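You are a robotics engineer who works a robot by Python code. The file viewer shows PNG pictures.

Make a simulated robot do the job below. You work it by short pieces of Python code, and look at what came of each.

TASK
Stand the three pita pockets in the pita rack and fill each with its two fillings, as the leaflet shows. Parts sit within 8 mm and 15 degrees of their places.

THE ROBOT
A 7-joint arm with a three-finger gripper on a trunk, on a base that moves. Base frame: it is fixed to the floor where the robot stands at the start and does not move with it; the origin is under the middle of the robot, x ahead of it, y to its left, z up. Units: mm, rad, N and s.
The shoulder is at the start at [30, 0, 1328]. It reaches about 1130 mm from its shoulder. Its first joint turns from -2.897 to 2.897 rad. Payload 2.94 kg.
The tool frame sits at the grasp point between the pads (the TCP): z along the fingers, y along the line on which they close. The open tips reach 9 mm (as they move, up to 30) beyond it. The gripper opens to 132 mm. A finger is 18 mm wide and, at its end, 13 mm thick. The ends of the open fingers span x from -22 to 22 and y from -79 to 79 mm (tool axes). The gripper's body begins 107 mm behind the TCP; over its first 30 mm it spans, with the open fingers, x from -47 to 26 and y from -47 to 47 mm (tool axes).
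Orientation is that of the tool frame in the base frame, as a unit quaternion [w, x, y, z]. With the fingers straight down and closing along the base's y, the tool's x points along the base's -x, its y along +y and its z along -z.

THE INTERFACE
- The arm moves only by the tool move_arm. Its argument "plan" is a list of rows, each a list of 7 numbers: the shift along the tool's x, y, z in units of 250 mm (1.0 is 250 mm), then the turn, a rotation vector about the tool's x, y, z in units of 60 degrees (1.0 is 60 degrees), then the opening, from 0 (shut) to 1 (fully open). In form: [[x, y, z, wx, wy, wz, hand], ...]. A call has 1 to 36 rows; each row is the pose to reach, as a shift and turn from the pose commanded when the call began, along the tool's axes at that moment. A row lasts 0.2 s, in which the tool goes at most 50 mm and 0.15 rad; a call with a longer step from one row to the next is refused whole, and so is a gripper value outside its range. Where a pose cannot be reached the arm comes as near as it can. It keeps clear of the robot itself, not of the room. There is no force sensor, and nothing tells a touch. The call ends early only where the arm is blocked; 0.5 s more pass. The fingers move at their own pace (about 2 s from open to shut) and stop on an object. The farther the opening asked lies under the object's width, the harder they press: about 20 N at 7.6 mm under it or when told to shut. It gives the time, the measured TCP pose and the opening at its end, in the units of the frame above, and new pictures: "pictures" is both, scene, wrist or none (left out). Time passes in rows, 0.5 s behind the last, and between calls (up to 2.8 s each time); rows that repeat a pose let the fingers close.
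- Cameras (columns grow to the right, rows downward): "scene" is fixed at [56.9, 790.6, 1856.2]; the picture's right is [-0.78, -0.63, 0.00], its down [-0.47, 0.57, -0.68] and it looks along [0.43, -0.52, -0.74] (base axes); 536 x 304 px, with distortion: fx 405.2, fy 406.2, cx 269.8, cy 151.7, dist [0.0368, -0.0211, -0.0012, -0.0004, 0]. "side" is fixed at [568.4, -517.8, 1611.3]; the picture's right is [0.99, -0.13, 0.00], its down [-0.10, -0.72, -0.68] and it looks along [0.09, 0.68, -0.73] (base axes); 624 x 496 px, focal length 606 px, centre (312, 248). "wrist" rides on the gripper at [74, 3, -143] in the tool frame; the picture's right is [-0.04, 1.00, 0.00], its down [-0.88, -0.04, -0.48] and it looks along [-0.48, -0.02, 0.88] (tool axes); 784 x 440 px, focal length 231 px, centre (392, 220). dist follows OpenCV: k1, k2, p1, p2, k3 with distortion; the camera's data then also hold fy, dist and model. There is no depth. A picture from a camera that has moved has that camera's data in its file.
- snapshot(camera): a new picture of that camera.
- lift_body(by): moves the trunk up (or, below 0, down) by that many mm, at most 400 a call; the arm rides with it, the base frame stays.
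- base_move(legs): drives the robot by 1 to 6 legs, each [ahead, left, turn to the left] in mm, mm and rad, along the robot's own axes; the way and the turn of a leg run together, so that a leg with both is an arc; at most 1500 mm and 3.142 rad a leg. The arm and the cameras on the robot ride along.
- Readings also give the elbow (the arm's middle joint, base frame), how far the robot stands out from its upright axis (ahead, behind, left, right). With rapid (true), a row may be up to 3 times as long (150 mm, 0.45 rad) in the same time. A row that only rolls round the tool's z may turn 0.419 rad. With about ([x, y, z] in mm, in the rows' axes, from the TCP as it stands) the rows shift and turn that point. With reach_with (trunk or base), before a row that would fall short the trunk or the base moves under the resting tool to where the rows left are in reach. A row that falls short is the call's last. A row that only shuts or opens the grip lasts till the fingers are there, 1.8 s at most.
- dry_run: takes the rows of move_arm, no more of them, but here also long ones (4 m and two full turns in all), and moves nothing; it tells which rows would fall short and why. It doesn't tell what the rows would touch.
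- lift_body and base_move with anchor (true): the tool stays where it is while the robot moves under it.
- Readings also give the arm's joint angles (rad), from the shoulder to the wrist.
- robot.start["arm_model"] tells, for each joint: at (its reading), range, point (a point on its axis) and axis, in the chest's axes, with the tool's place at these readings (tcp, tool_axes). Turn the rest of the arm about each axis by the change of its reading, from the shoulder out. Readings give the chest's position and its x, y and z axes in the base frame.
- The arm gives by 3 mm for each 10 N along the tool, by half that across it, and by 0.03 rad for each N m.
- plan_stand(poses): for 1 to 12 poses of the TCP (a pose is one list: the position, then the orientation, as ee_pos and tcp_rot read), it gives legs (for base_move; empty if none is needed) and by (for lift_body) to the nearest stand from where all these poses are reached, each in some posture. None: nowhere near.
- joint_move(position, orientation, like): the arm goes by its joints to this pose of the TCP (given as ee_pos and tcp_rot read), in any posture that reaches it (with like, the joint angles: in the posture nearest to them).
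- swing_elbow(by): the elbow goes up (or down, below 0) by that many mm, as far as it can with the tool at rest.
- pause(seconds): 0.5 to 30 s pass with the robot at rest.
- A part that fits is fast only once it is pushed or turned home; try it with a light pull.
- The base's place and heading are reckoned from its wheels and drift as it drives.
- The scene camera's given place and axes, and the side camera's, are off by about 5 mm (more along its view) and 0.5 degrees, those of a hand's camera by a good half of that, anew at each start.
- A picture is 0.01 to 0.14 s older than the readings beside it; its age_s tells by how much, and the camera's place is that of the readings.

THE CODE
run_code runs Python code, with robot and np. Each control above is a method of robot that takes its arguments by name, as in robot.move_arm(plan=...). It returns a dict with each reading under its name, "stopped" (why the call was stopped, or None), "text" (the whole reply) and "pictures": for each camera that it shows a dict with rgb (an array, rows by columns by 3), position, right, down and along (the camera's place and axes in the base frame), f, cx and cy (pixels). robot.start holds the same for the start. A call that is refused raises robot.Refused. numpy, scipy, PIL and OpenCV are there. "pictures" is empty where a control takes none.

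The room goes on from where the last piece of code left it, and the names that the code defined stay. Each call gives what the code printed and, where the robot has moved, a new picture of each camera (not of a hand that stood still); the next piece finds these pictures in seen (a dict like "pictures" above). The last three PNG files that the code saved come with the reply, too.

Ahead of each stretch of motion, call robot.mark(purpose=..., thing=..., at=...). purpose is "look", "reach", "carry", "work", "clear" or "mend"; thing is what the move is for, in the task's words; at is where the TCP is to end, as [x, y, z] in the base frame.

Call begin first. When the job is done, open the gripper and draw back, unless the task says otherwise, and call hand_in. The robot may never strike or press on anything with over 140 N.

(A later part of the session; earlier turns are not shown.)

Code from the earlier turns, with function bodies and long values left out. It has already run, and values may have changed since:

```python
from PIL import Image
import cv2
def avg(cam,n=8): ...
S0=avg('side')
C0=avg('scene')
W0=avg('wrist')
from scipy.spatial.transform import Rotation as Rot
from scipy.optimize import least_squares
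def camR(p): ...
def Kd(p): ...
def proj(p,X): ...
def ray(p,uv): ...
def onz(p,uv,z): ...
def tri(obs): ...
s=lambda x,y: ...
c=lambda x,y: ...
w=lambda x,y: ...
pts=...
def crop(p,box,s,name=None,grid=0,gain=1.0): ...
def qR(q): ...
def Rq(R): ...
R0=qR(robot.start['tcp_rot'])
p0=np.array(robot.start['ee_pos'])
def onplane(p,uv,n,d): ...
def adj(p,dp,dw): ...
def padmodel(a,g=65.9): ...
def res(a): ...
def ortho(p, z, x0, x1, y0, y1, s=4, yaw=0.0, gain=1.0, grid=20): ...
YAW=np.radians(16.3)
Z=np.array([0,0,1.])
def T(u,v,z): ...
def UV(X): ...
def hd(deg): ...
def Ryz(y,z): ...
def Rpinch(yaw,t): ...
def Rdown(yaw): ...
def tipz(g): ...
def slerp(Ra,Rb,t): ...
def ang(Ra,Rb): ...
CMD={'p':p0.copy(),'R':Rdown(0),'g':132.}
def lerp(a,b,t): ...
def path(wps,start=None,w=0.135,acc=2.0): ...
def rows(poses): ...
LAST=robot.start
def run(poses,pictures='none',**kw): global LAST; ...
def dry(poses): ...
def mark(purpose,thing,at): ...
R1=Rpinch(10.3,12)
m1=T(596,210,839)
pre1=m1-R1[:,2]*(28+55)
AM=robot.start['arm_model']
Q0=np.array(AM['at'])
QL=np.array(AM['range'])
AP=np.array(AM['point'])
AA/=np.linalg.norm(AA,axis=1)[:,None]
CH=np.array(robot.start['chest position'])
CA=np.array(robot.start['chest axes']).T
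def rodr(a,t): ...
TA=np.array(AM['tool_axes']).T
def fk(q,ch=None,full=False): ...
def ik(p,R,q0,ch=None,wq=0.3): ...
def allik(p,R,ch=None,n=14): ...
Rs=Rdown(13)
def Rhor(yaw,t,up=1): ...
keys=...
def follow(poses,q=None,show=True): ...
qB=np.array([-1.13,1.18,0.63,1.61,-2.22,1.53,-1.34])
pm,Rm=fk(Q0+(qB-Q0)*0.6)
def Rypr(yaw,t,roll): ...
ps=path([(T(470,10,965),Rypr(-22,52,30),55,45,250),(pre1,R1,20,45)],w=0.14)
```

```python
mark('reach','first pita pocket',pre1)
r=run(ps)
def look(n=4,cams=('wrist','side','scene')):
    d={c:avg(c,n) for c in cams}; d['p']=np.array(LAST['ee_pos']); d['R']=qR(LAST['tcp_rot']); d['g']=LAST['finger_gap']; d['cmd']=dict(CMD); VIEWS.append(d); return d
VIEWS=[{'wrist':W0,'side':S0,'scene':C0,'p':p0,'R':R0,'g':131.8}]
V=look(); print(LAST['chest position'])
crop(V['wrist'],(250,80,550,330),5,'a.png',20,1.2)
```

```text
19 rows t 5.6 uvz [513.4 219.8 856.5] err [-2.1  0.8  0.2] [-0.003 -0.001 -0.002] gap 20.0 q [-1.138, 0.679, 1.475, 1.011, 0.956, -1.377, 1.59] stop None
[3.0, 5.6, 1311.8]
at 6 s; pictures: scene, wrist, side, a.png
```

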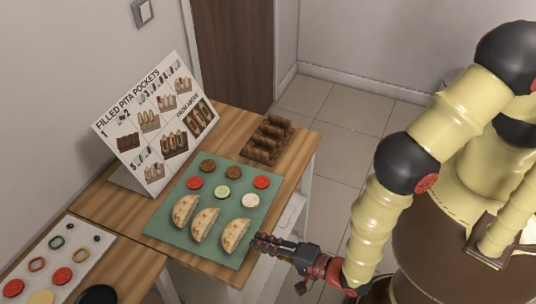

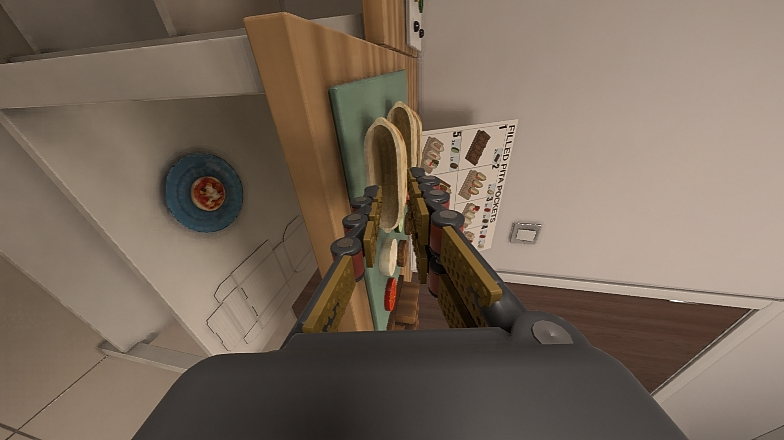

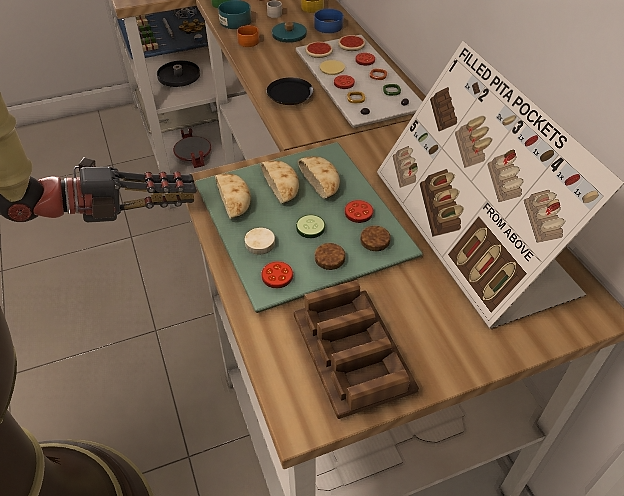

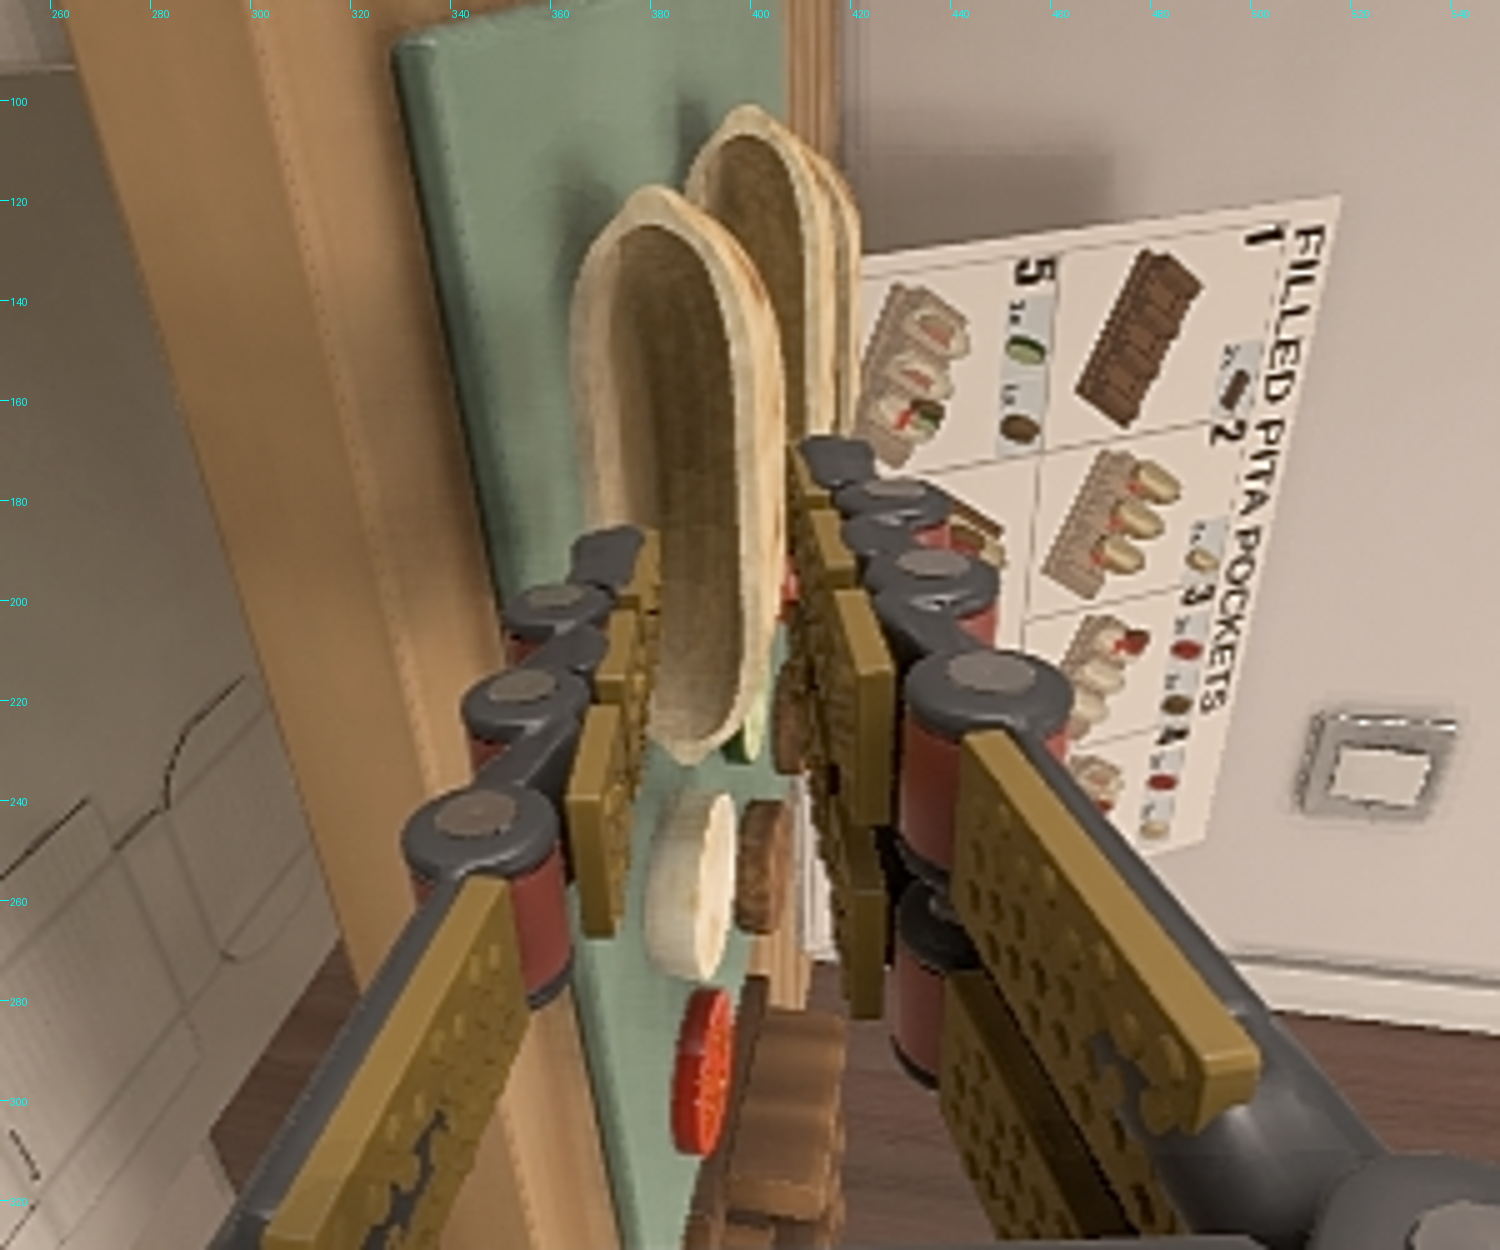

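```python
crop(V['wrist'],(340,90,440,250),9,'a.png',10,1.2)
crop(V['side'],(60,150,260,235),8,'b.png',10,1.4)
crop(V['scene'],(210,205,360,300),9,'c.png',10,1.4)
Wv=V['wrist']; 
print(V['R'].T@(Wv['position']-V['p']),camR(Wv)@V['R'])
```

```text
[  75.24359518    2.58479159 -143.98222195] [[-0.04216208  0.9991098   0.00140105]
 [-0.87965998 -0.03645636 -0.4742038 ]
 [-0.47373059 -0.02122586  0.88041399]]
at 6 s; pictures: a.png, b.png, c.png
```

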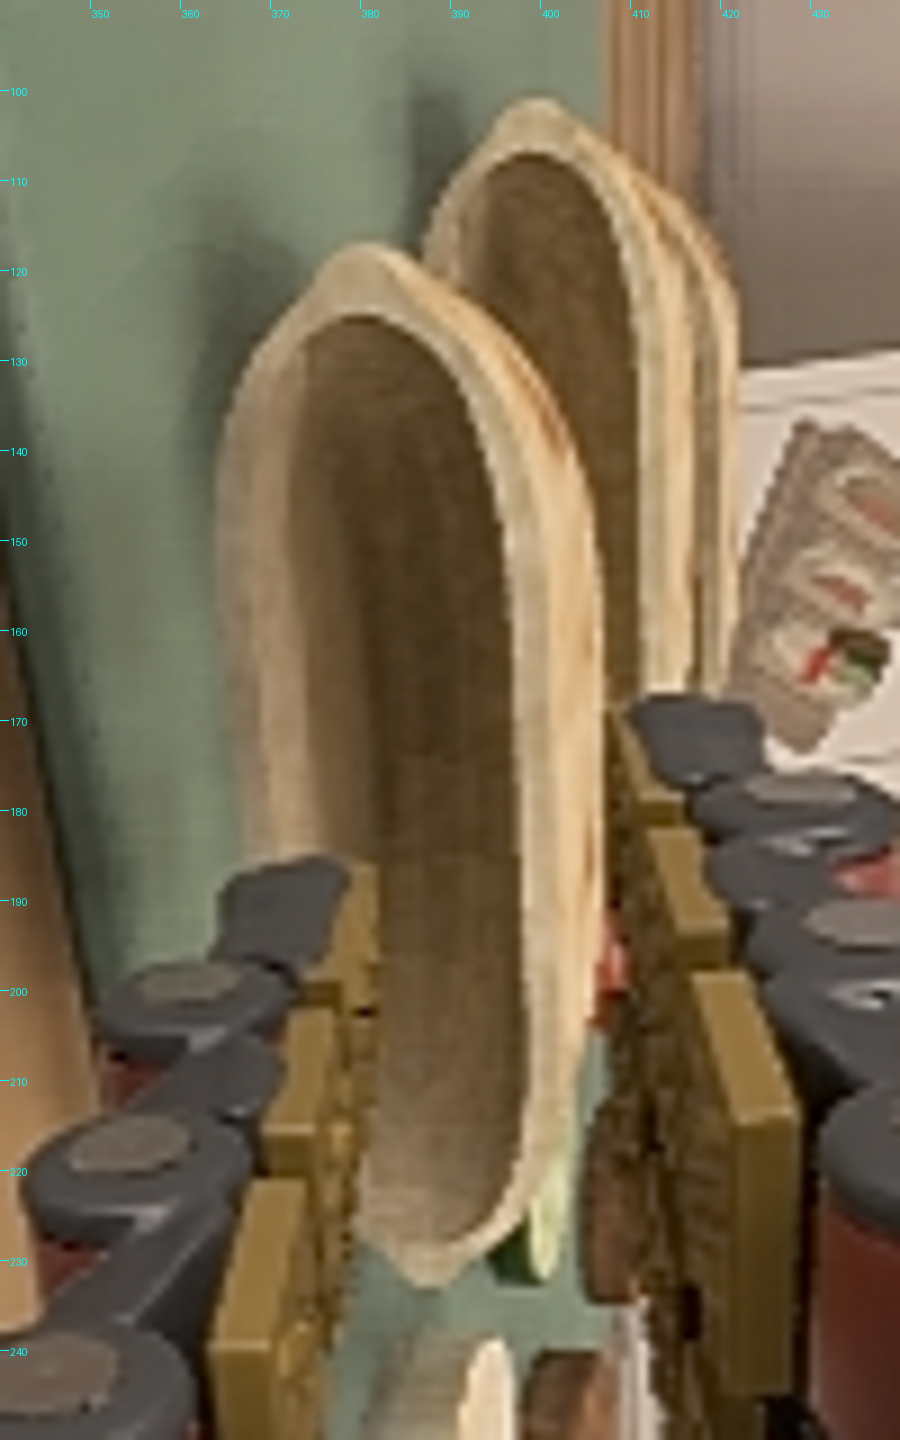

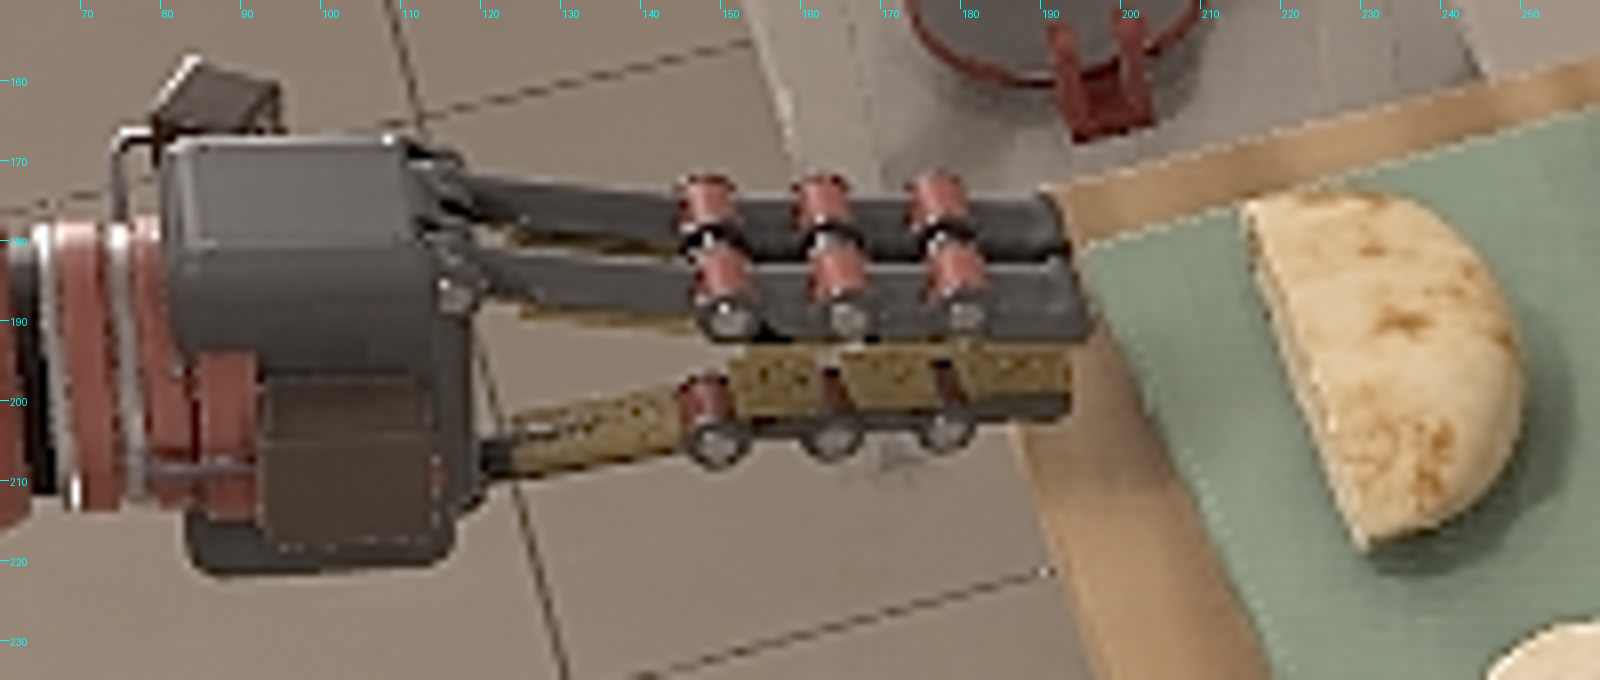

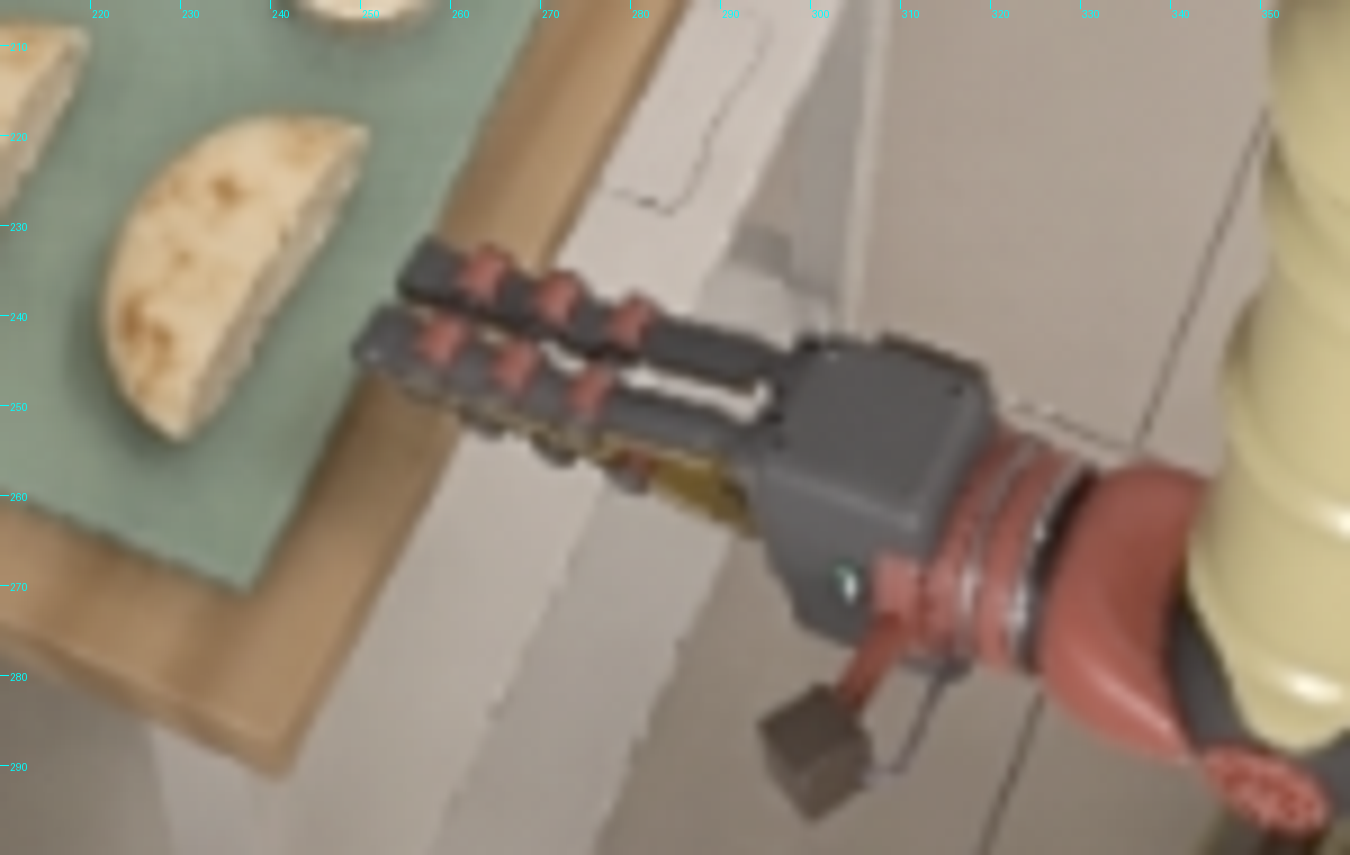

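```python
OBS=[]  # (view,cam,name,uv,sigma)
for k,v in pts.items():
    for cam,uv in zip(['side','scene','wrist'],v):
        if uv is not None: OBS.append((0,cam,k,np.array(uv),1.0 if k[0]=='p' or k[:3] in('mat','rac') else 0.5))
def ob(view,cam,d,sig=0.7):
    for k,uv in d.items(): OBS.append((view,cam,k,np.array(uv,float),sig))
ob(0,'side',{'lTL':(462.7,41),'lBL':(377,172),'lBR':(490.7,328),'lTR':(625,183)})
ob(0,'scene',{'lTL':(91,125.4),'lTR':(174.6,49.4),'lBL':(154.7,198.7),'lBR':(220,117.6)})
ob(0,'wrist',{'lBL':(668.7,273),'lBR':(502.5,305)},1.0)
ob(1,'wrist',{'lTL':(518,119.2),'lTR':(491,247.6),'matD':(335,88.4),'p1b':(380.5,117.5),'p1a':(387.7,232.6),'p2b':(399.8,101.5)},0.8)
ob(1,'wrist',{'cheese':(393.5,257),'tom1':(392.5,294)},1.0)
ob(1,'side',{'@B1-':(151,189.5),'@B2-':(166,189.2),'@B3-':(180.7,189),'@T1-':(149.7,205),'@T2-':(164,204.6),'@T3-':(178.3,204.2)},0.5)
ob(1,'scene',{'@B1c':(280,240.5),'@B2c':(272,238),'@B3c':(264,235.3),'@A1c':(275.5,248),'@A2c':(267.3,245.5),'@A3c':(259,243)},1.2)
ob(1,'wrist',{'@T1+':(345.5,242),'@T2+':(354.3,217),'@T3+':(361,199),'@A1+':(448.4,214.7),'@A2+':(436.5,192.5),'@A3+':(429,177.5)},1.0)
ob(0,'wrist',{'@A1+':(616.5,233),'@A2+':(567.5,204),'@A3+':(533.5,185),'@T1+':(198.5,278),'@T2+':(238,241),'@T3+':(264,218)},1.5)
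ob(1,'wrist',{'@Tt+':(381.5,186),'@At+':(407.5,168.5)},0.7)
ob(0,'wrist',{'@Tt+':(301.5,199),'@Tt-':(307,220.5),'@At+':(493,173),'@At-':(488.5,197),'@Bt+':(486.5,207.5),'@Bt-':(483,229.5)},1.0)
G0=np.array([7.7,-86.5,-60.5,-34.5,11,13,8.3,0.,0.]); GS=np.array([2,3,3,3,2,0.5,0.7,1.0,1.0])
def toolpt(n,g,G):
    xc={'T':0,'A':G[5],'B':-G[5]}[n[1]]; sy=-1 if n[1]=='T' else 1; sx={'+':1,'-':-1,'c':0}[n[3]]
    if n[2]=='t': return np.array([xc+sx*G[6],sy*(g/2+G[8]),tipz(g)+G[7]])
    return np.array([xc+sx*G[4],sy*(g/2+G[0]),tipz(g)+G[int(n[2])]])
WM=[(v['R'].T@(v['wrist']['position']-v['p']),camR(v['wrist'])@v['R']) for v in VIEWS]
WN={'position':np.array([74.,3,-143]),'right':np.array([-0.0435,0.999,0.0016]),'down':np.array([-0.8787,-0.038,-0.476]),'along':np.array([-0.4754,-0.022,0.8795]),'f':231.1,'cx':392.,'cy':220.}
def wcam(mount,p,R):
    q=dict(mount); q['position']=p+R@mount['position']; q['right'],q['down'],q['along']=camR(mount)@R.T; return q
def toolpose(v):
    # tool pose implied by the reading and by the camera's data, averaged
    w=v['wrist']; R2=camR(w).T@camR(WN); p2=w['position']-R2@WN['position']
    return (v['p']+p2)/2,slerp(v['R'],R2,0.5)
PT={}
def BA(verbose=True):
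    global SC,CC,WC,GG,TP
    names=sorted({o[2] for o in OBS if o[2][0]!='@'}); vs=sorted({o[0] for o in OBS})
    tp={i:toolpose(VIEWS[i]) for i in vs}
    for n in names:
        if n not in PT:
            PT[n]=tri([({'side':S0,'scene':C0}.get(o[1]) or VIEWS[o[0]]['wrist'],o[3]) for o in OBS if o[2]==n])[0]
    x0=np.r_[np.zeros(18),G0,np.zeros(6*len(vs)),np.concatenate([PT[n] for n in names])]; o1=27; o2=27+6*len(vs)
    grp={}
    for o in OBS: grp.setdefault((o[0],o[1]),[]).append(o)
    def unpack(x):
        S=adj(S0,x[0:3],x[3:6]);C=adj(C0,x[6:9],x[9:12]);W=adj(WN,x[12:15],x[15:18])
        t={i:(tp[i][0]+x[o1+6*k:o1+6*k+3],Rot.from_rotvec(x[o1+6*k+3:o1+6*k+6]).as_matrix()@tp[i][1]) for k,i in enumerate(vs)}
        return S,C,W,x[18:27],t,dict(zip(names,x[o2:].reshape(-1,3)))
    def f(x,det=False):
        S,C,W,G,t,P=unpack(x); out=[];dd=[]
        for (i,cam),L in grp.items():
            cm={'side':S,'scene':C}.get(cam) or wcam(W,*t[i])
            X=[t[i][0]+t[i][1]@toolpt(o[2],VIEWS[i]['g'],G) if o[2][0]=='@' else P[o[2]] for o in L]
            e=proj(cm,X)-np.array([o[3] for o in L]); out.append((e/np.array([o[4] for o in L])[:,None]).ravel())
            dd+=[(i,cam,o[2],a.round(1).tolist()) for o,a in zip(L,e) if np.abs(a).max()>2*o[4]]
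        if det: return dd
        sc=np.r_[[5]*3,[.007]*3,[5]*3,[.007]*3,[3]*3,[.005]*3]
        return np.r_[np.concatenate(out),x[:18]/sc,(x[18:27]-G0)/GS,x[o1:o2]/np.tile([1,1,1,.003,.003,.003],len(vs))]
    r=least_squares(f,x0,x_scale='jac',loss='soft_l1',f_scale=2,max_nfev=30)
    SC,CC,WC,GG,TP,P=unpack(r.x); PT.update(P)
    if verbose:
        np.set_printoptions(suppress=True,linewidth=200)
        print('cams',r.x[:18].round(4).reshape(3,6));print('G',GG.round(1)); print('views',r.x[o1:o2].round(3).reshape(-1,6)); print('outl',f(r.x,True),'rms',np.std(r.fun))
        for n in names: print(n,UV(PT[n]).round(1),end='; ')
BA()
```

```text
cams [[-1.5439 -2.6219 -4.1331  0.0008  0.0014  0.0016]
 [-4.1352 -0.2468  1.0316 -0.0004 -0.0045 -0.0082]
 [-2.898  -1.5191 -1.7338  0.0014  0.0007  0.0039]]
G [ 13.2 -83.3 -57.1 -30.8  10.9  13.    8.8  -1.3   0.5]
views [[ 0.206  0.443  0.285 -0.001  0.     0.   ]
 [ 0.009 -0.326 -0.171  0.001  0.001 -0.001]]
outl [] rms 0.5509149497623638
cheese [616.6  74.1 822.9]; cuc [716.6  74.6 817.5]; fal1 [716.5 -10.5 821.3]; fal2 [810.6  -3.4 821. ]; lBL [909.  172.7 803.9]; lBR [ 893.2 -247.4  802.7]; lTL [1057.8  165.7 1063.5]; lTR [1042.7 -253.2 1063.1]; matA [557.5 -64.4 806.3]; matB [874.2 -63.7 805.4]; matC [875.2 292.6 807.7]; matD [558.5 293.1 807.2]; p1a [585.2 142.3 827.1]; p1b [595.2 265.9 829.4]; p2a [687.4 142.2 824.9]; p2b [690.9 265.6 829.4]; p3a [768.1 122.9 824.4]; p3b [763.6 244.8 828.1]; rackA [612.7 -95.8 810.4]; rackB [ 739.4 -102.2  809.5]; rackD [ 599.6 -290.9  808.6]; tom1 [616.6 -10.8 816.6]; tom2 [817.   74.6 817.4];
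at 6 s; pictures: none, as the robot has not moved
```

```python
from PIL import ImageDraw
def cams(i):
    v=VIEWS[i]; t=TP.get(i) or toolpose(v)
    w=wcam(WC,*t); w['rgb']=v['wrist']['rgb']; s=dict(SC); s['rgb']=v['side']['rgb']; c=dict(CC); c['rgb']=v['scene']['rgb']
    return w,s,c
def rect(p,O,ex,ey,xr,yr,s=8,grid=10,gain=1.0):
    xs=np.arange(xr[0],xr[1],1/s)+.5/s; ys=np.arange(yr[1],yr[0],-1/s)-.5/s
    Yg,Xg=np.meshgrid(ys,xs,indexing='ij'); X=O+Xg[...,None]*ex+Yg[...,None]*ey
    uv=(proj(p,X.reshape(-1,3))-.5).reshape(*Xg.shape,2).astype(np.float32)
    a=cv2.remap(p['rgb'],uv[...,0],uv[...,1],cv2.INTER_CUBIC)
    if gain!=1: a=np.clip(255*(a/255.)**(1/gain),0,255).astype(np.uint8)
    im=Image.fromarray(a); d=ImageDraw.Draw(im)
    for x in range(int(np.ceil(xr[0]/grid))*grid,int(xr[1]),grid):
        d.text(((x-xr[0])*s-6,2),str(x),fill='cyan')
        for y in range(int(np.ceil(yr[0]/grid))*grid,int(yr[1])+1,grid):
            a,b=(x-xr[0])*s,(yr[1]-y)*s; d.line([(a-3,b),(a+3,b)],fill='cyan'); d.line([(a,b-3),(a,b+3)],fill='cyan')
    for y in range(int(np.ceil(yr[0]/grid))*grid,int(yr[1])+1,grid): d.text((2,(yr[1]-y)*s-5),str(y),fill='cyan')
    return im
w1,s1,c1=cams(1)
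O=(PT['p1a']+PT['p1b'])/2; ex=PT['p1a']-PT['p1b']; ex[2]=0; ex/=np.linalg.norm(ex); print(UV(O),np.degrees(np.arctan2(ex[1],ex[0]))+90)
O[2]=800
rect(w1,O,ex,Z,(-75,75),(0,60),10,10,1.2).save('a.png')
ortho(s1,828,570,850,110,290,5,YAW).save('b.png'); ortho(c1,828,570,850,110,290,5,YAW).save('c.png')
print(UV(w1['position']))
```

```text
[590.22300948 204.09711078 828.24333411] 11.682932582353757
[380.14395275 306.12092114 887.78864326]
at 6 s; pictures: a.png, b.png, c.png
```

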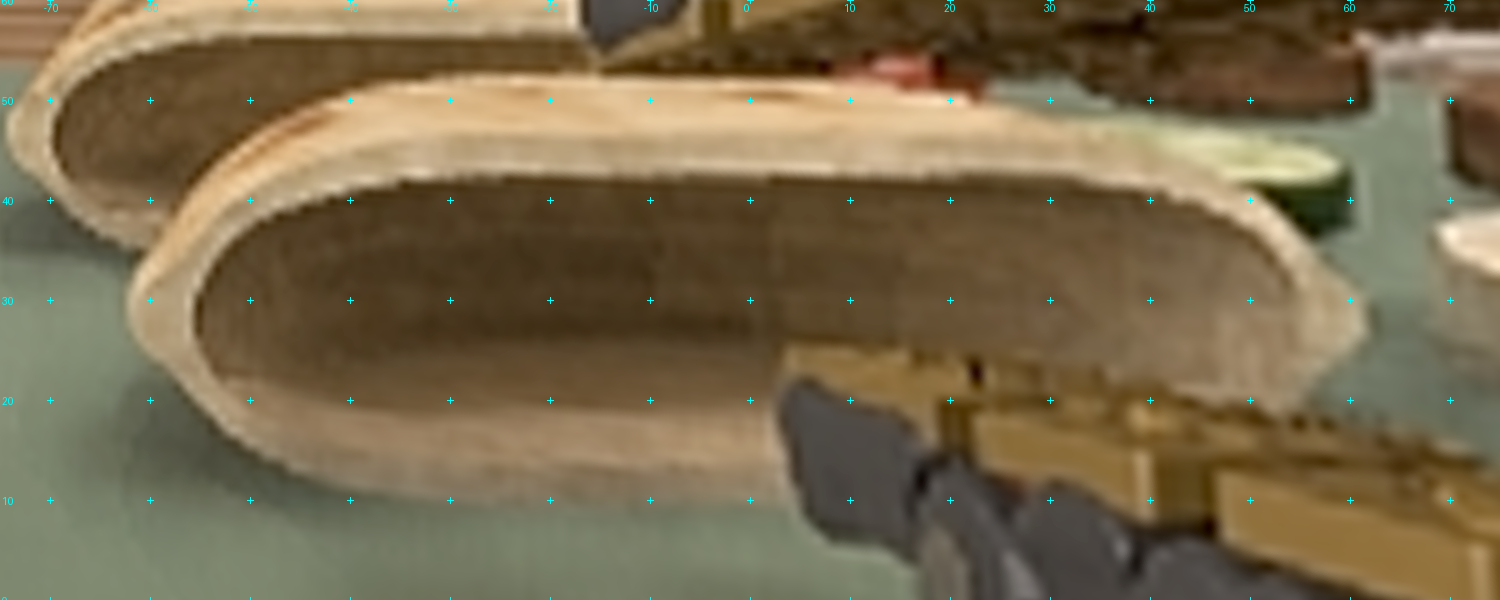

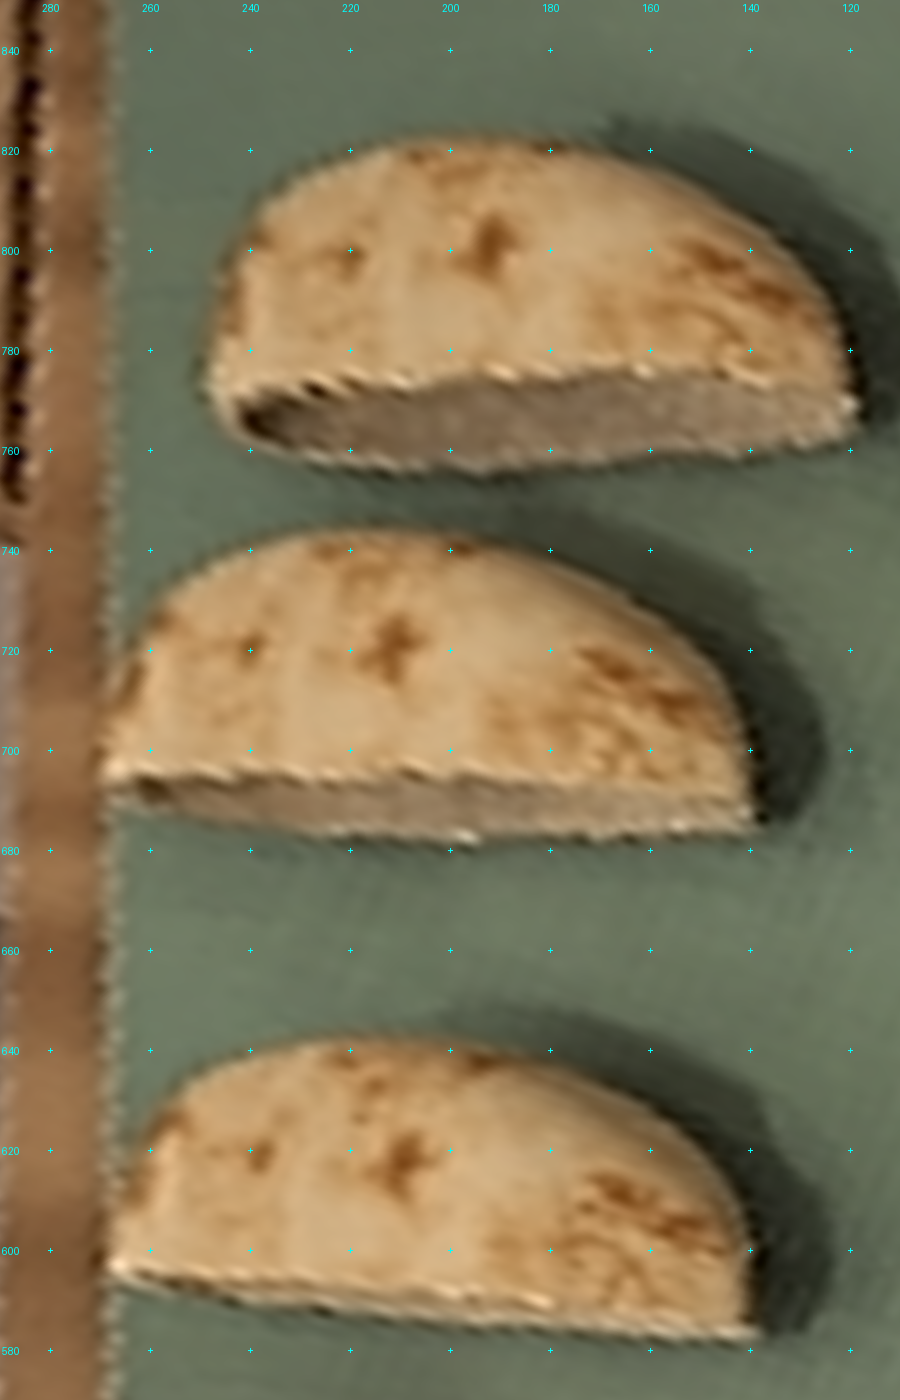

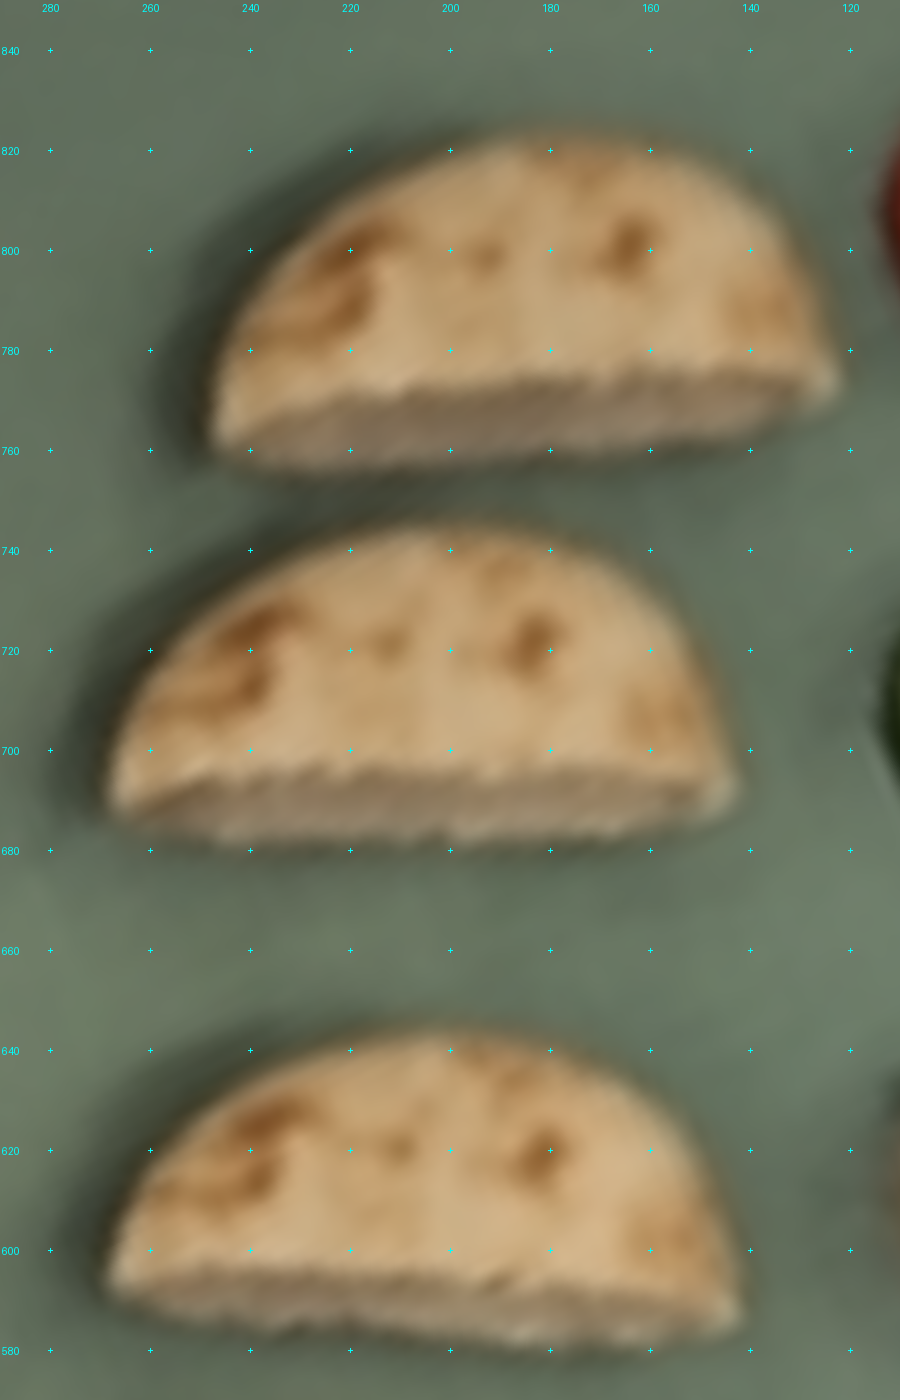

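```python
sb=lambda x,y:np.array([285+x/8,270+y/8])
# rack model fit in the side picture (+ scene and wrist corners)
def rackpt(a,l,m,z): # l along slot, m along rack
    y=np.radians(a[2]); return T(a[0],a[1],z)+hd(a[2])*l+hd(a[2]+90)*m
def rk(a):
    bl,bw,pitch,wl,tw,tw2,zt,zb,zs,fl=a[3:]
    P=lambda l,m,z: rackpt(a,l,m,z)
    S=[];W=[];C=[]
    S+=[(P(-bl,bw,zb),sb(75,335)),(P(bl,bw,zb),sb(645,168)),(P(bl,-bw,zb),sb(1070,940)),(P(-bl,-bw,zb),sb(425,1165))]
    for k,(l,r_) in enumerate([((160,197),(575,83)),((258,428),(685,297)),((372,678),(812,537)),((497,947),(957,795))]):
        m=(1.5-k)*pitch; S+=[(P(-wl,m+tw2,zt),sb(*l)),(P(wl,m+tw2,zt),sb(*r_))]
    for k,(l,r_) in enumerate([((262,343),(537,255)),((368,572),(650,482)),((485,822),(778,727))]):
        m=(1.5-k)*pitch; S+=[(P(-fl,m-tw,zb),sb(*l)),(P(fl,m-tw,zb),sb(*r_))]
    for k,l in enumerate([(190,272),(297,510),(410,768),(530,1040)]):
        m=(1.5-k)*pitch; S+=[(P(-wl,m-tw,zs),sb(*l))]
    S+=[(P(-wl,-1.5*pitch-tw,zb),sb(528,1118)),(P(wl,-1.5*pitch-tw,zb),sb(985,975))]
    cb=lambda x,y:np.array([232+x/14,105+y/14])
    C+=[(P(-bl,bw,zb),cb(565,838)),(P(bl,bw,zb),cb(105,680)),(P(-bl,-bw,zb),cb(885,335)),(P(wl,-1.5*pitch-tw2,zt),cb(508,112)),(P(-wl,-1.5*pitch-tw2,zt),cb(826,212)),(P(-wl,1.5*pitch-tw2,zt),cb(523,662))]
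    return S,C
def f(a):
    S,C=rk(a); return np.r_[(proj(SC,[x for x,_ in S])-[y for _,y in S]).ravel(),(proj(CC,[x for x,_ in C])-[y for _,y in C]).ravel()]
r=least_squares(f,[670,-197,13,64,97,59,45,9,5,843,809,838,30]); RK=r.x
print(dict(zip('u v yaw bl bw pitch wl tw tw2 zt zb zs fl'.split(),RK.round(1))),np.std(r.fun)); print(r.fun.round(1))
ortho(s1,RK[9],590,760,-310,-80,5,YAW,1.5).save('a.png')
ortho(c1,RK[9],590,760,-310,-80,5,YAW,1.5).save('b.png')
```

```text
{'u': np.float64(671.4), 'v': np.float64(-196.8), 'yaw': np.float64(12.5), 'bl': np.float64(64.1), 'bw': np.float64(98.2), 'pitch': np.float64(60.2), 'wl': np.float64(45.2), 'tw': np.float64(7.1), 'tw2': np.float64(11.5), 'zt': np.float64(842.2), 'zb': np.float64(810.8), 'zs': np.float64(839.6), 'fl': np.float64(30.4)} 0.4592505921990352
[ 0.4 -0.4  1.  -0.3  0.7  0.2  0.8 -0.8 -0.3  0.1 -0.5 -0.3  0.4 -0.2  0.5  0.3  0.2 -0.4  0.6  0.  -0.2 -0.1 -0.1  0.  -0.5 -0.1 -0.6  0.9 -0.5  0.1 -0.3  0.5 -0.8  0.2 -0.7  0.3 -0.2  0.4 -0.3
 -0.1 -0.  -0.5  0.7  0.3 -0.   0.5 -0.4 -0.7 -0.5 -0.  -0.5 -0.9 -0.1 -0.2  0.8  0.1  0.2  0.2  0.   0.7]
at 6 s; pictures: a.png, b.png
```

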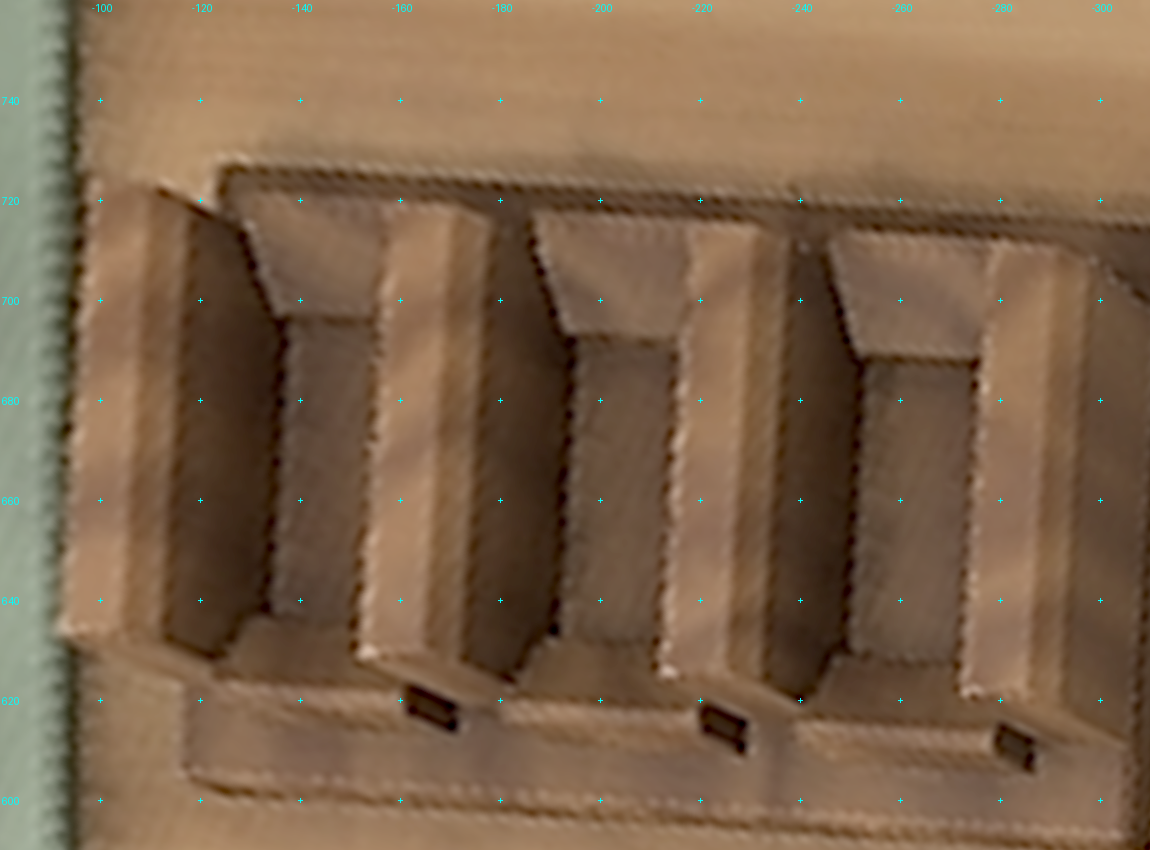

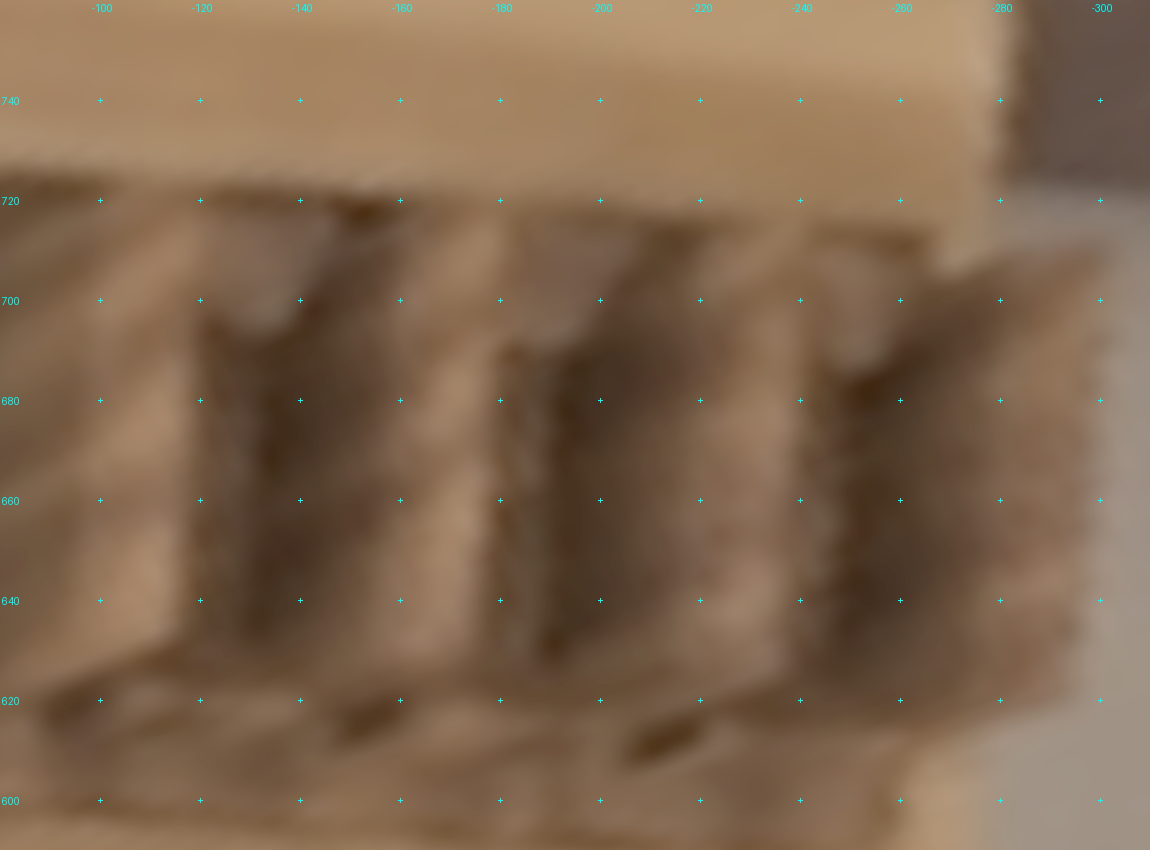

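```python
print(toolpose(VIEWS[1])[0]-CMD['p'])
CMD['p']=CMD['p']+np.array([-1.3,0.5,0])
def pinchpose(mouth,yaw,t=8,depth=15):
    R=Rpinch(yaw,t); c=np.array([mouth[0],mouth[1],844.5])+hd(yaw)*depth/2
    return c-R[:,2]*(24.7-depth/2),R
m1=(PT['p1a']+PT['p1b'])/2
g1,R1=pinchpose(m1,11.7)
mark('reach','first pita pocket',g1)
ps=path([(g1-R1[:,2]*32,R1,18,25,12),(g1,R1,18,12)])
r=run(ps+[(g1,R1,0)])
V=look()
crop(V['wrist'],(310,80,480,290),6,'a.png',20,1.2)
crop(V['side'],(120,140,300,235),8,'b.png',10,1.3)
```

```text
[-2.69217035  1.45034897  0.18810087]
8 rows t 8.2 uvz [580.7 207.9 849.8] err [-0.9  2.9  2.9] [-0.003 -0.011  0.001] gap 5.2 q [-0.972, 0.801, 1.419, 0.888, 0.77, -1.419, 1.545] stop None
at 8 s; pictures: scene, wrist, side, a.png, b.png
```

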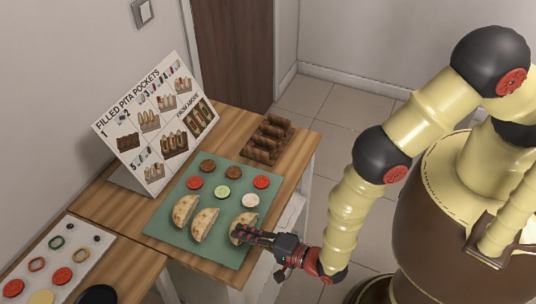

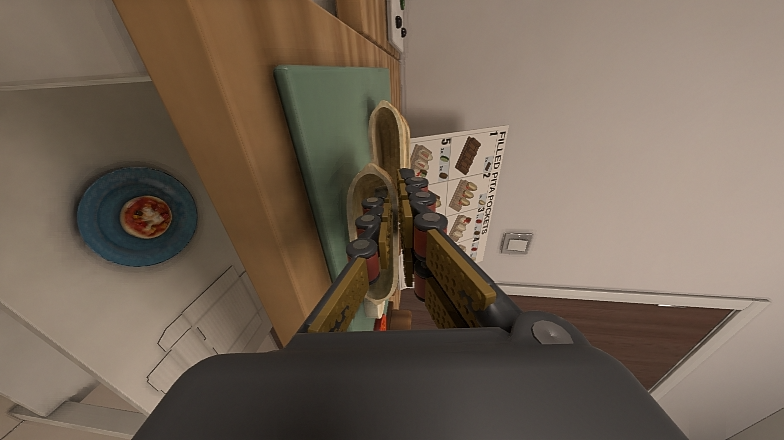

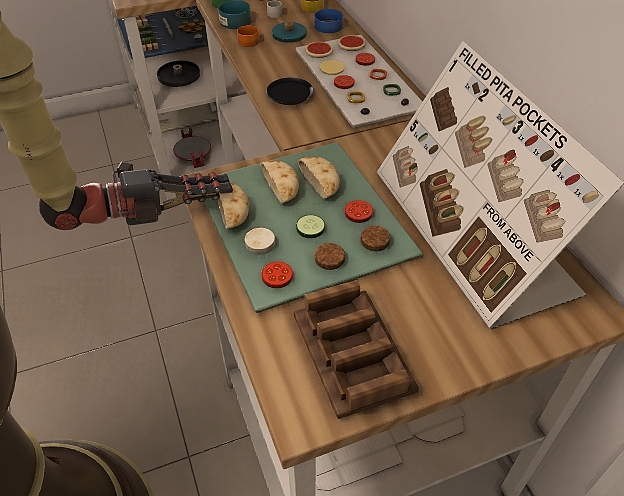

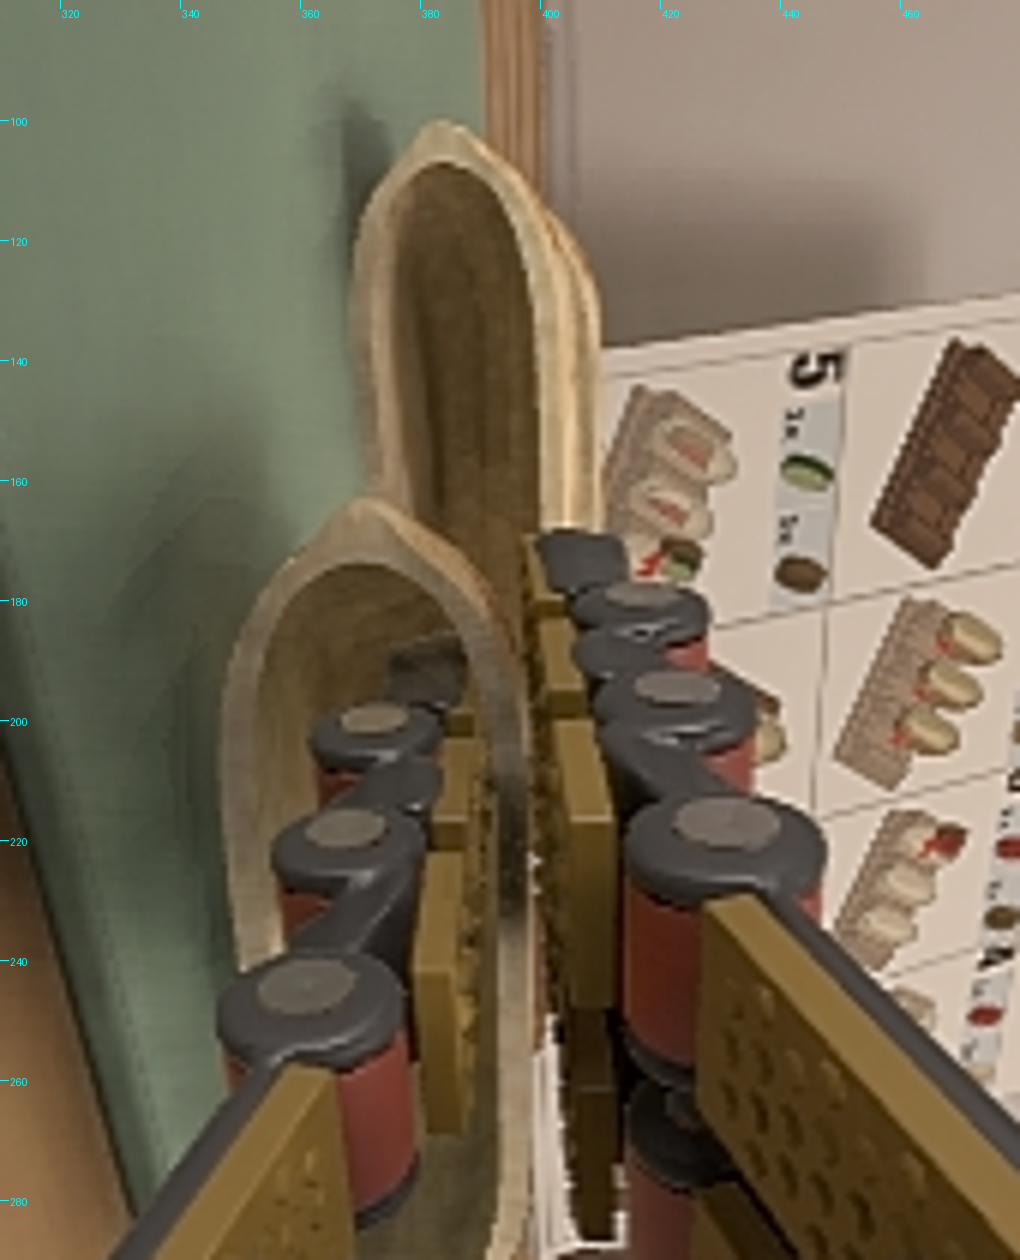

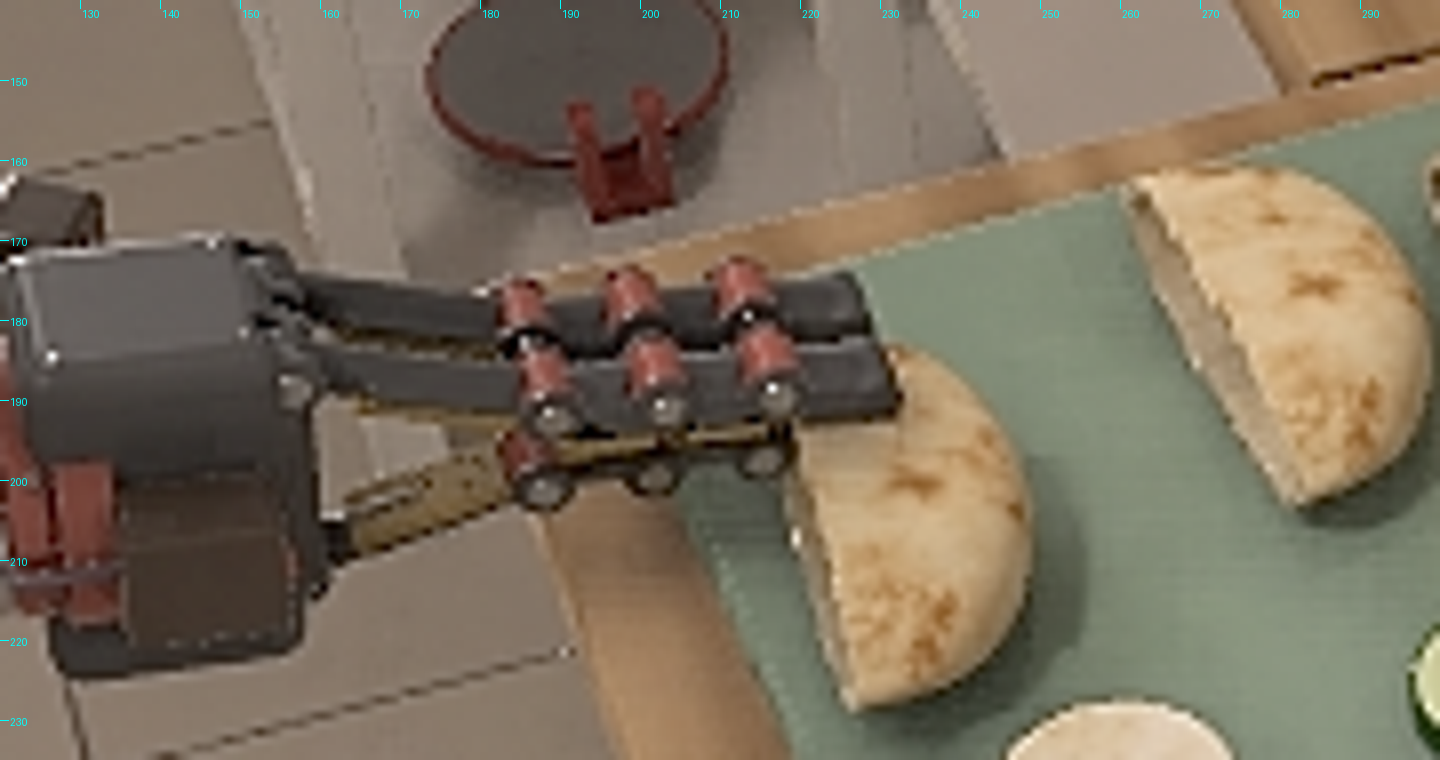

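```python
w2,s2,c2=cams(2)
crop(V['wrist'],(320,150,440,320),8,'a.png',10,1.3)
ortho(s2,828,550,680,80,280,6,YAW).save('b.png'); ortho(c2,828,550,680,80,280,6,YAW).save('c.png')
print(toolpose(V)[0]-CMD['p'])
```

```text
[-0.61266305  3.34909531  2.9110305 ]
at 8 s; pictures: a.png, b.png, c.png
```

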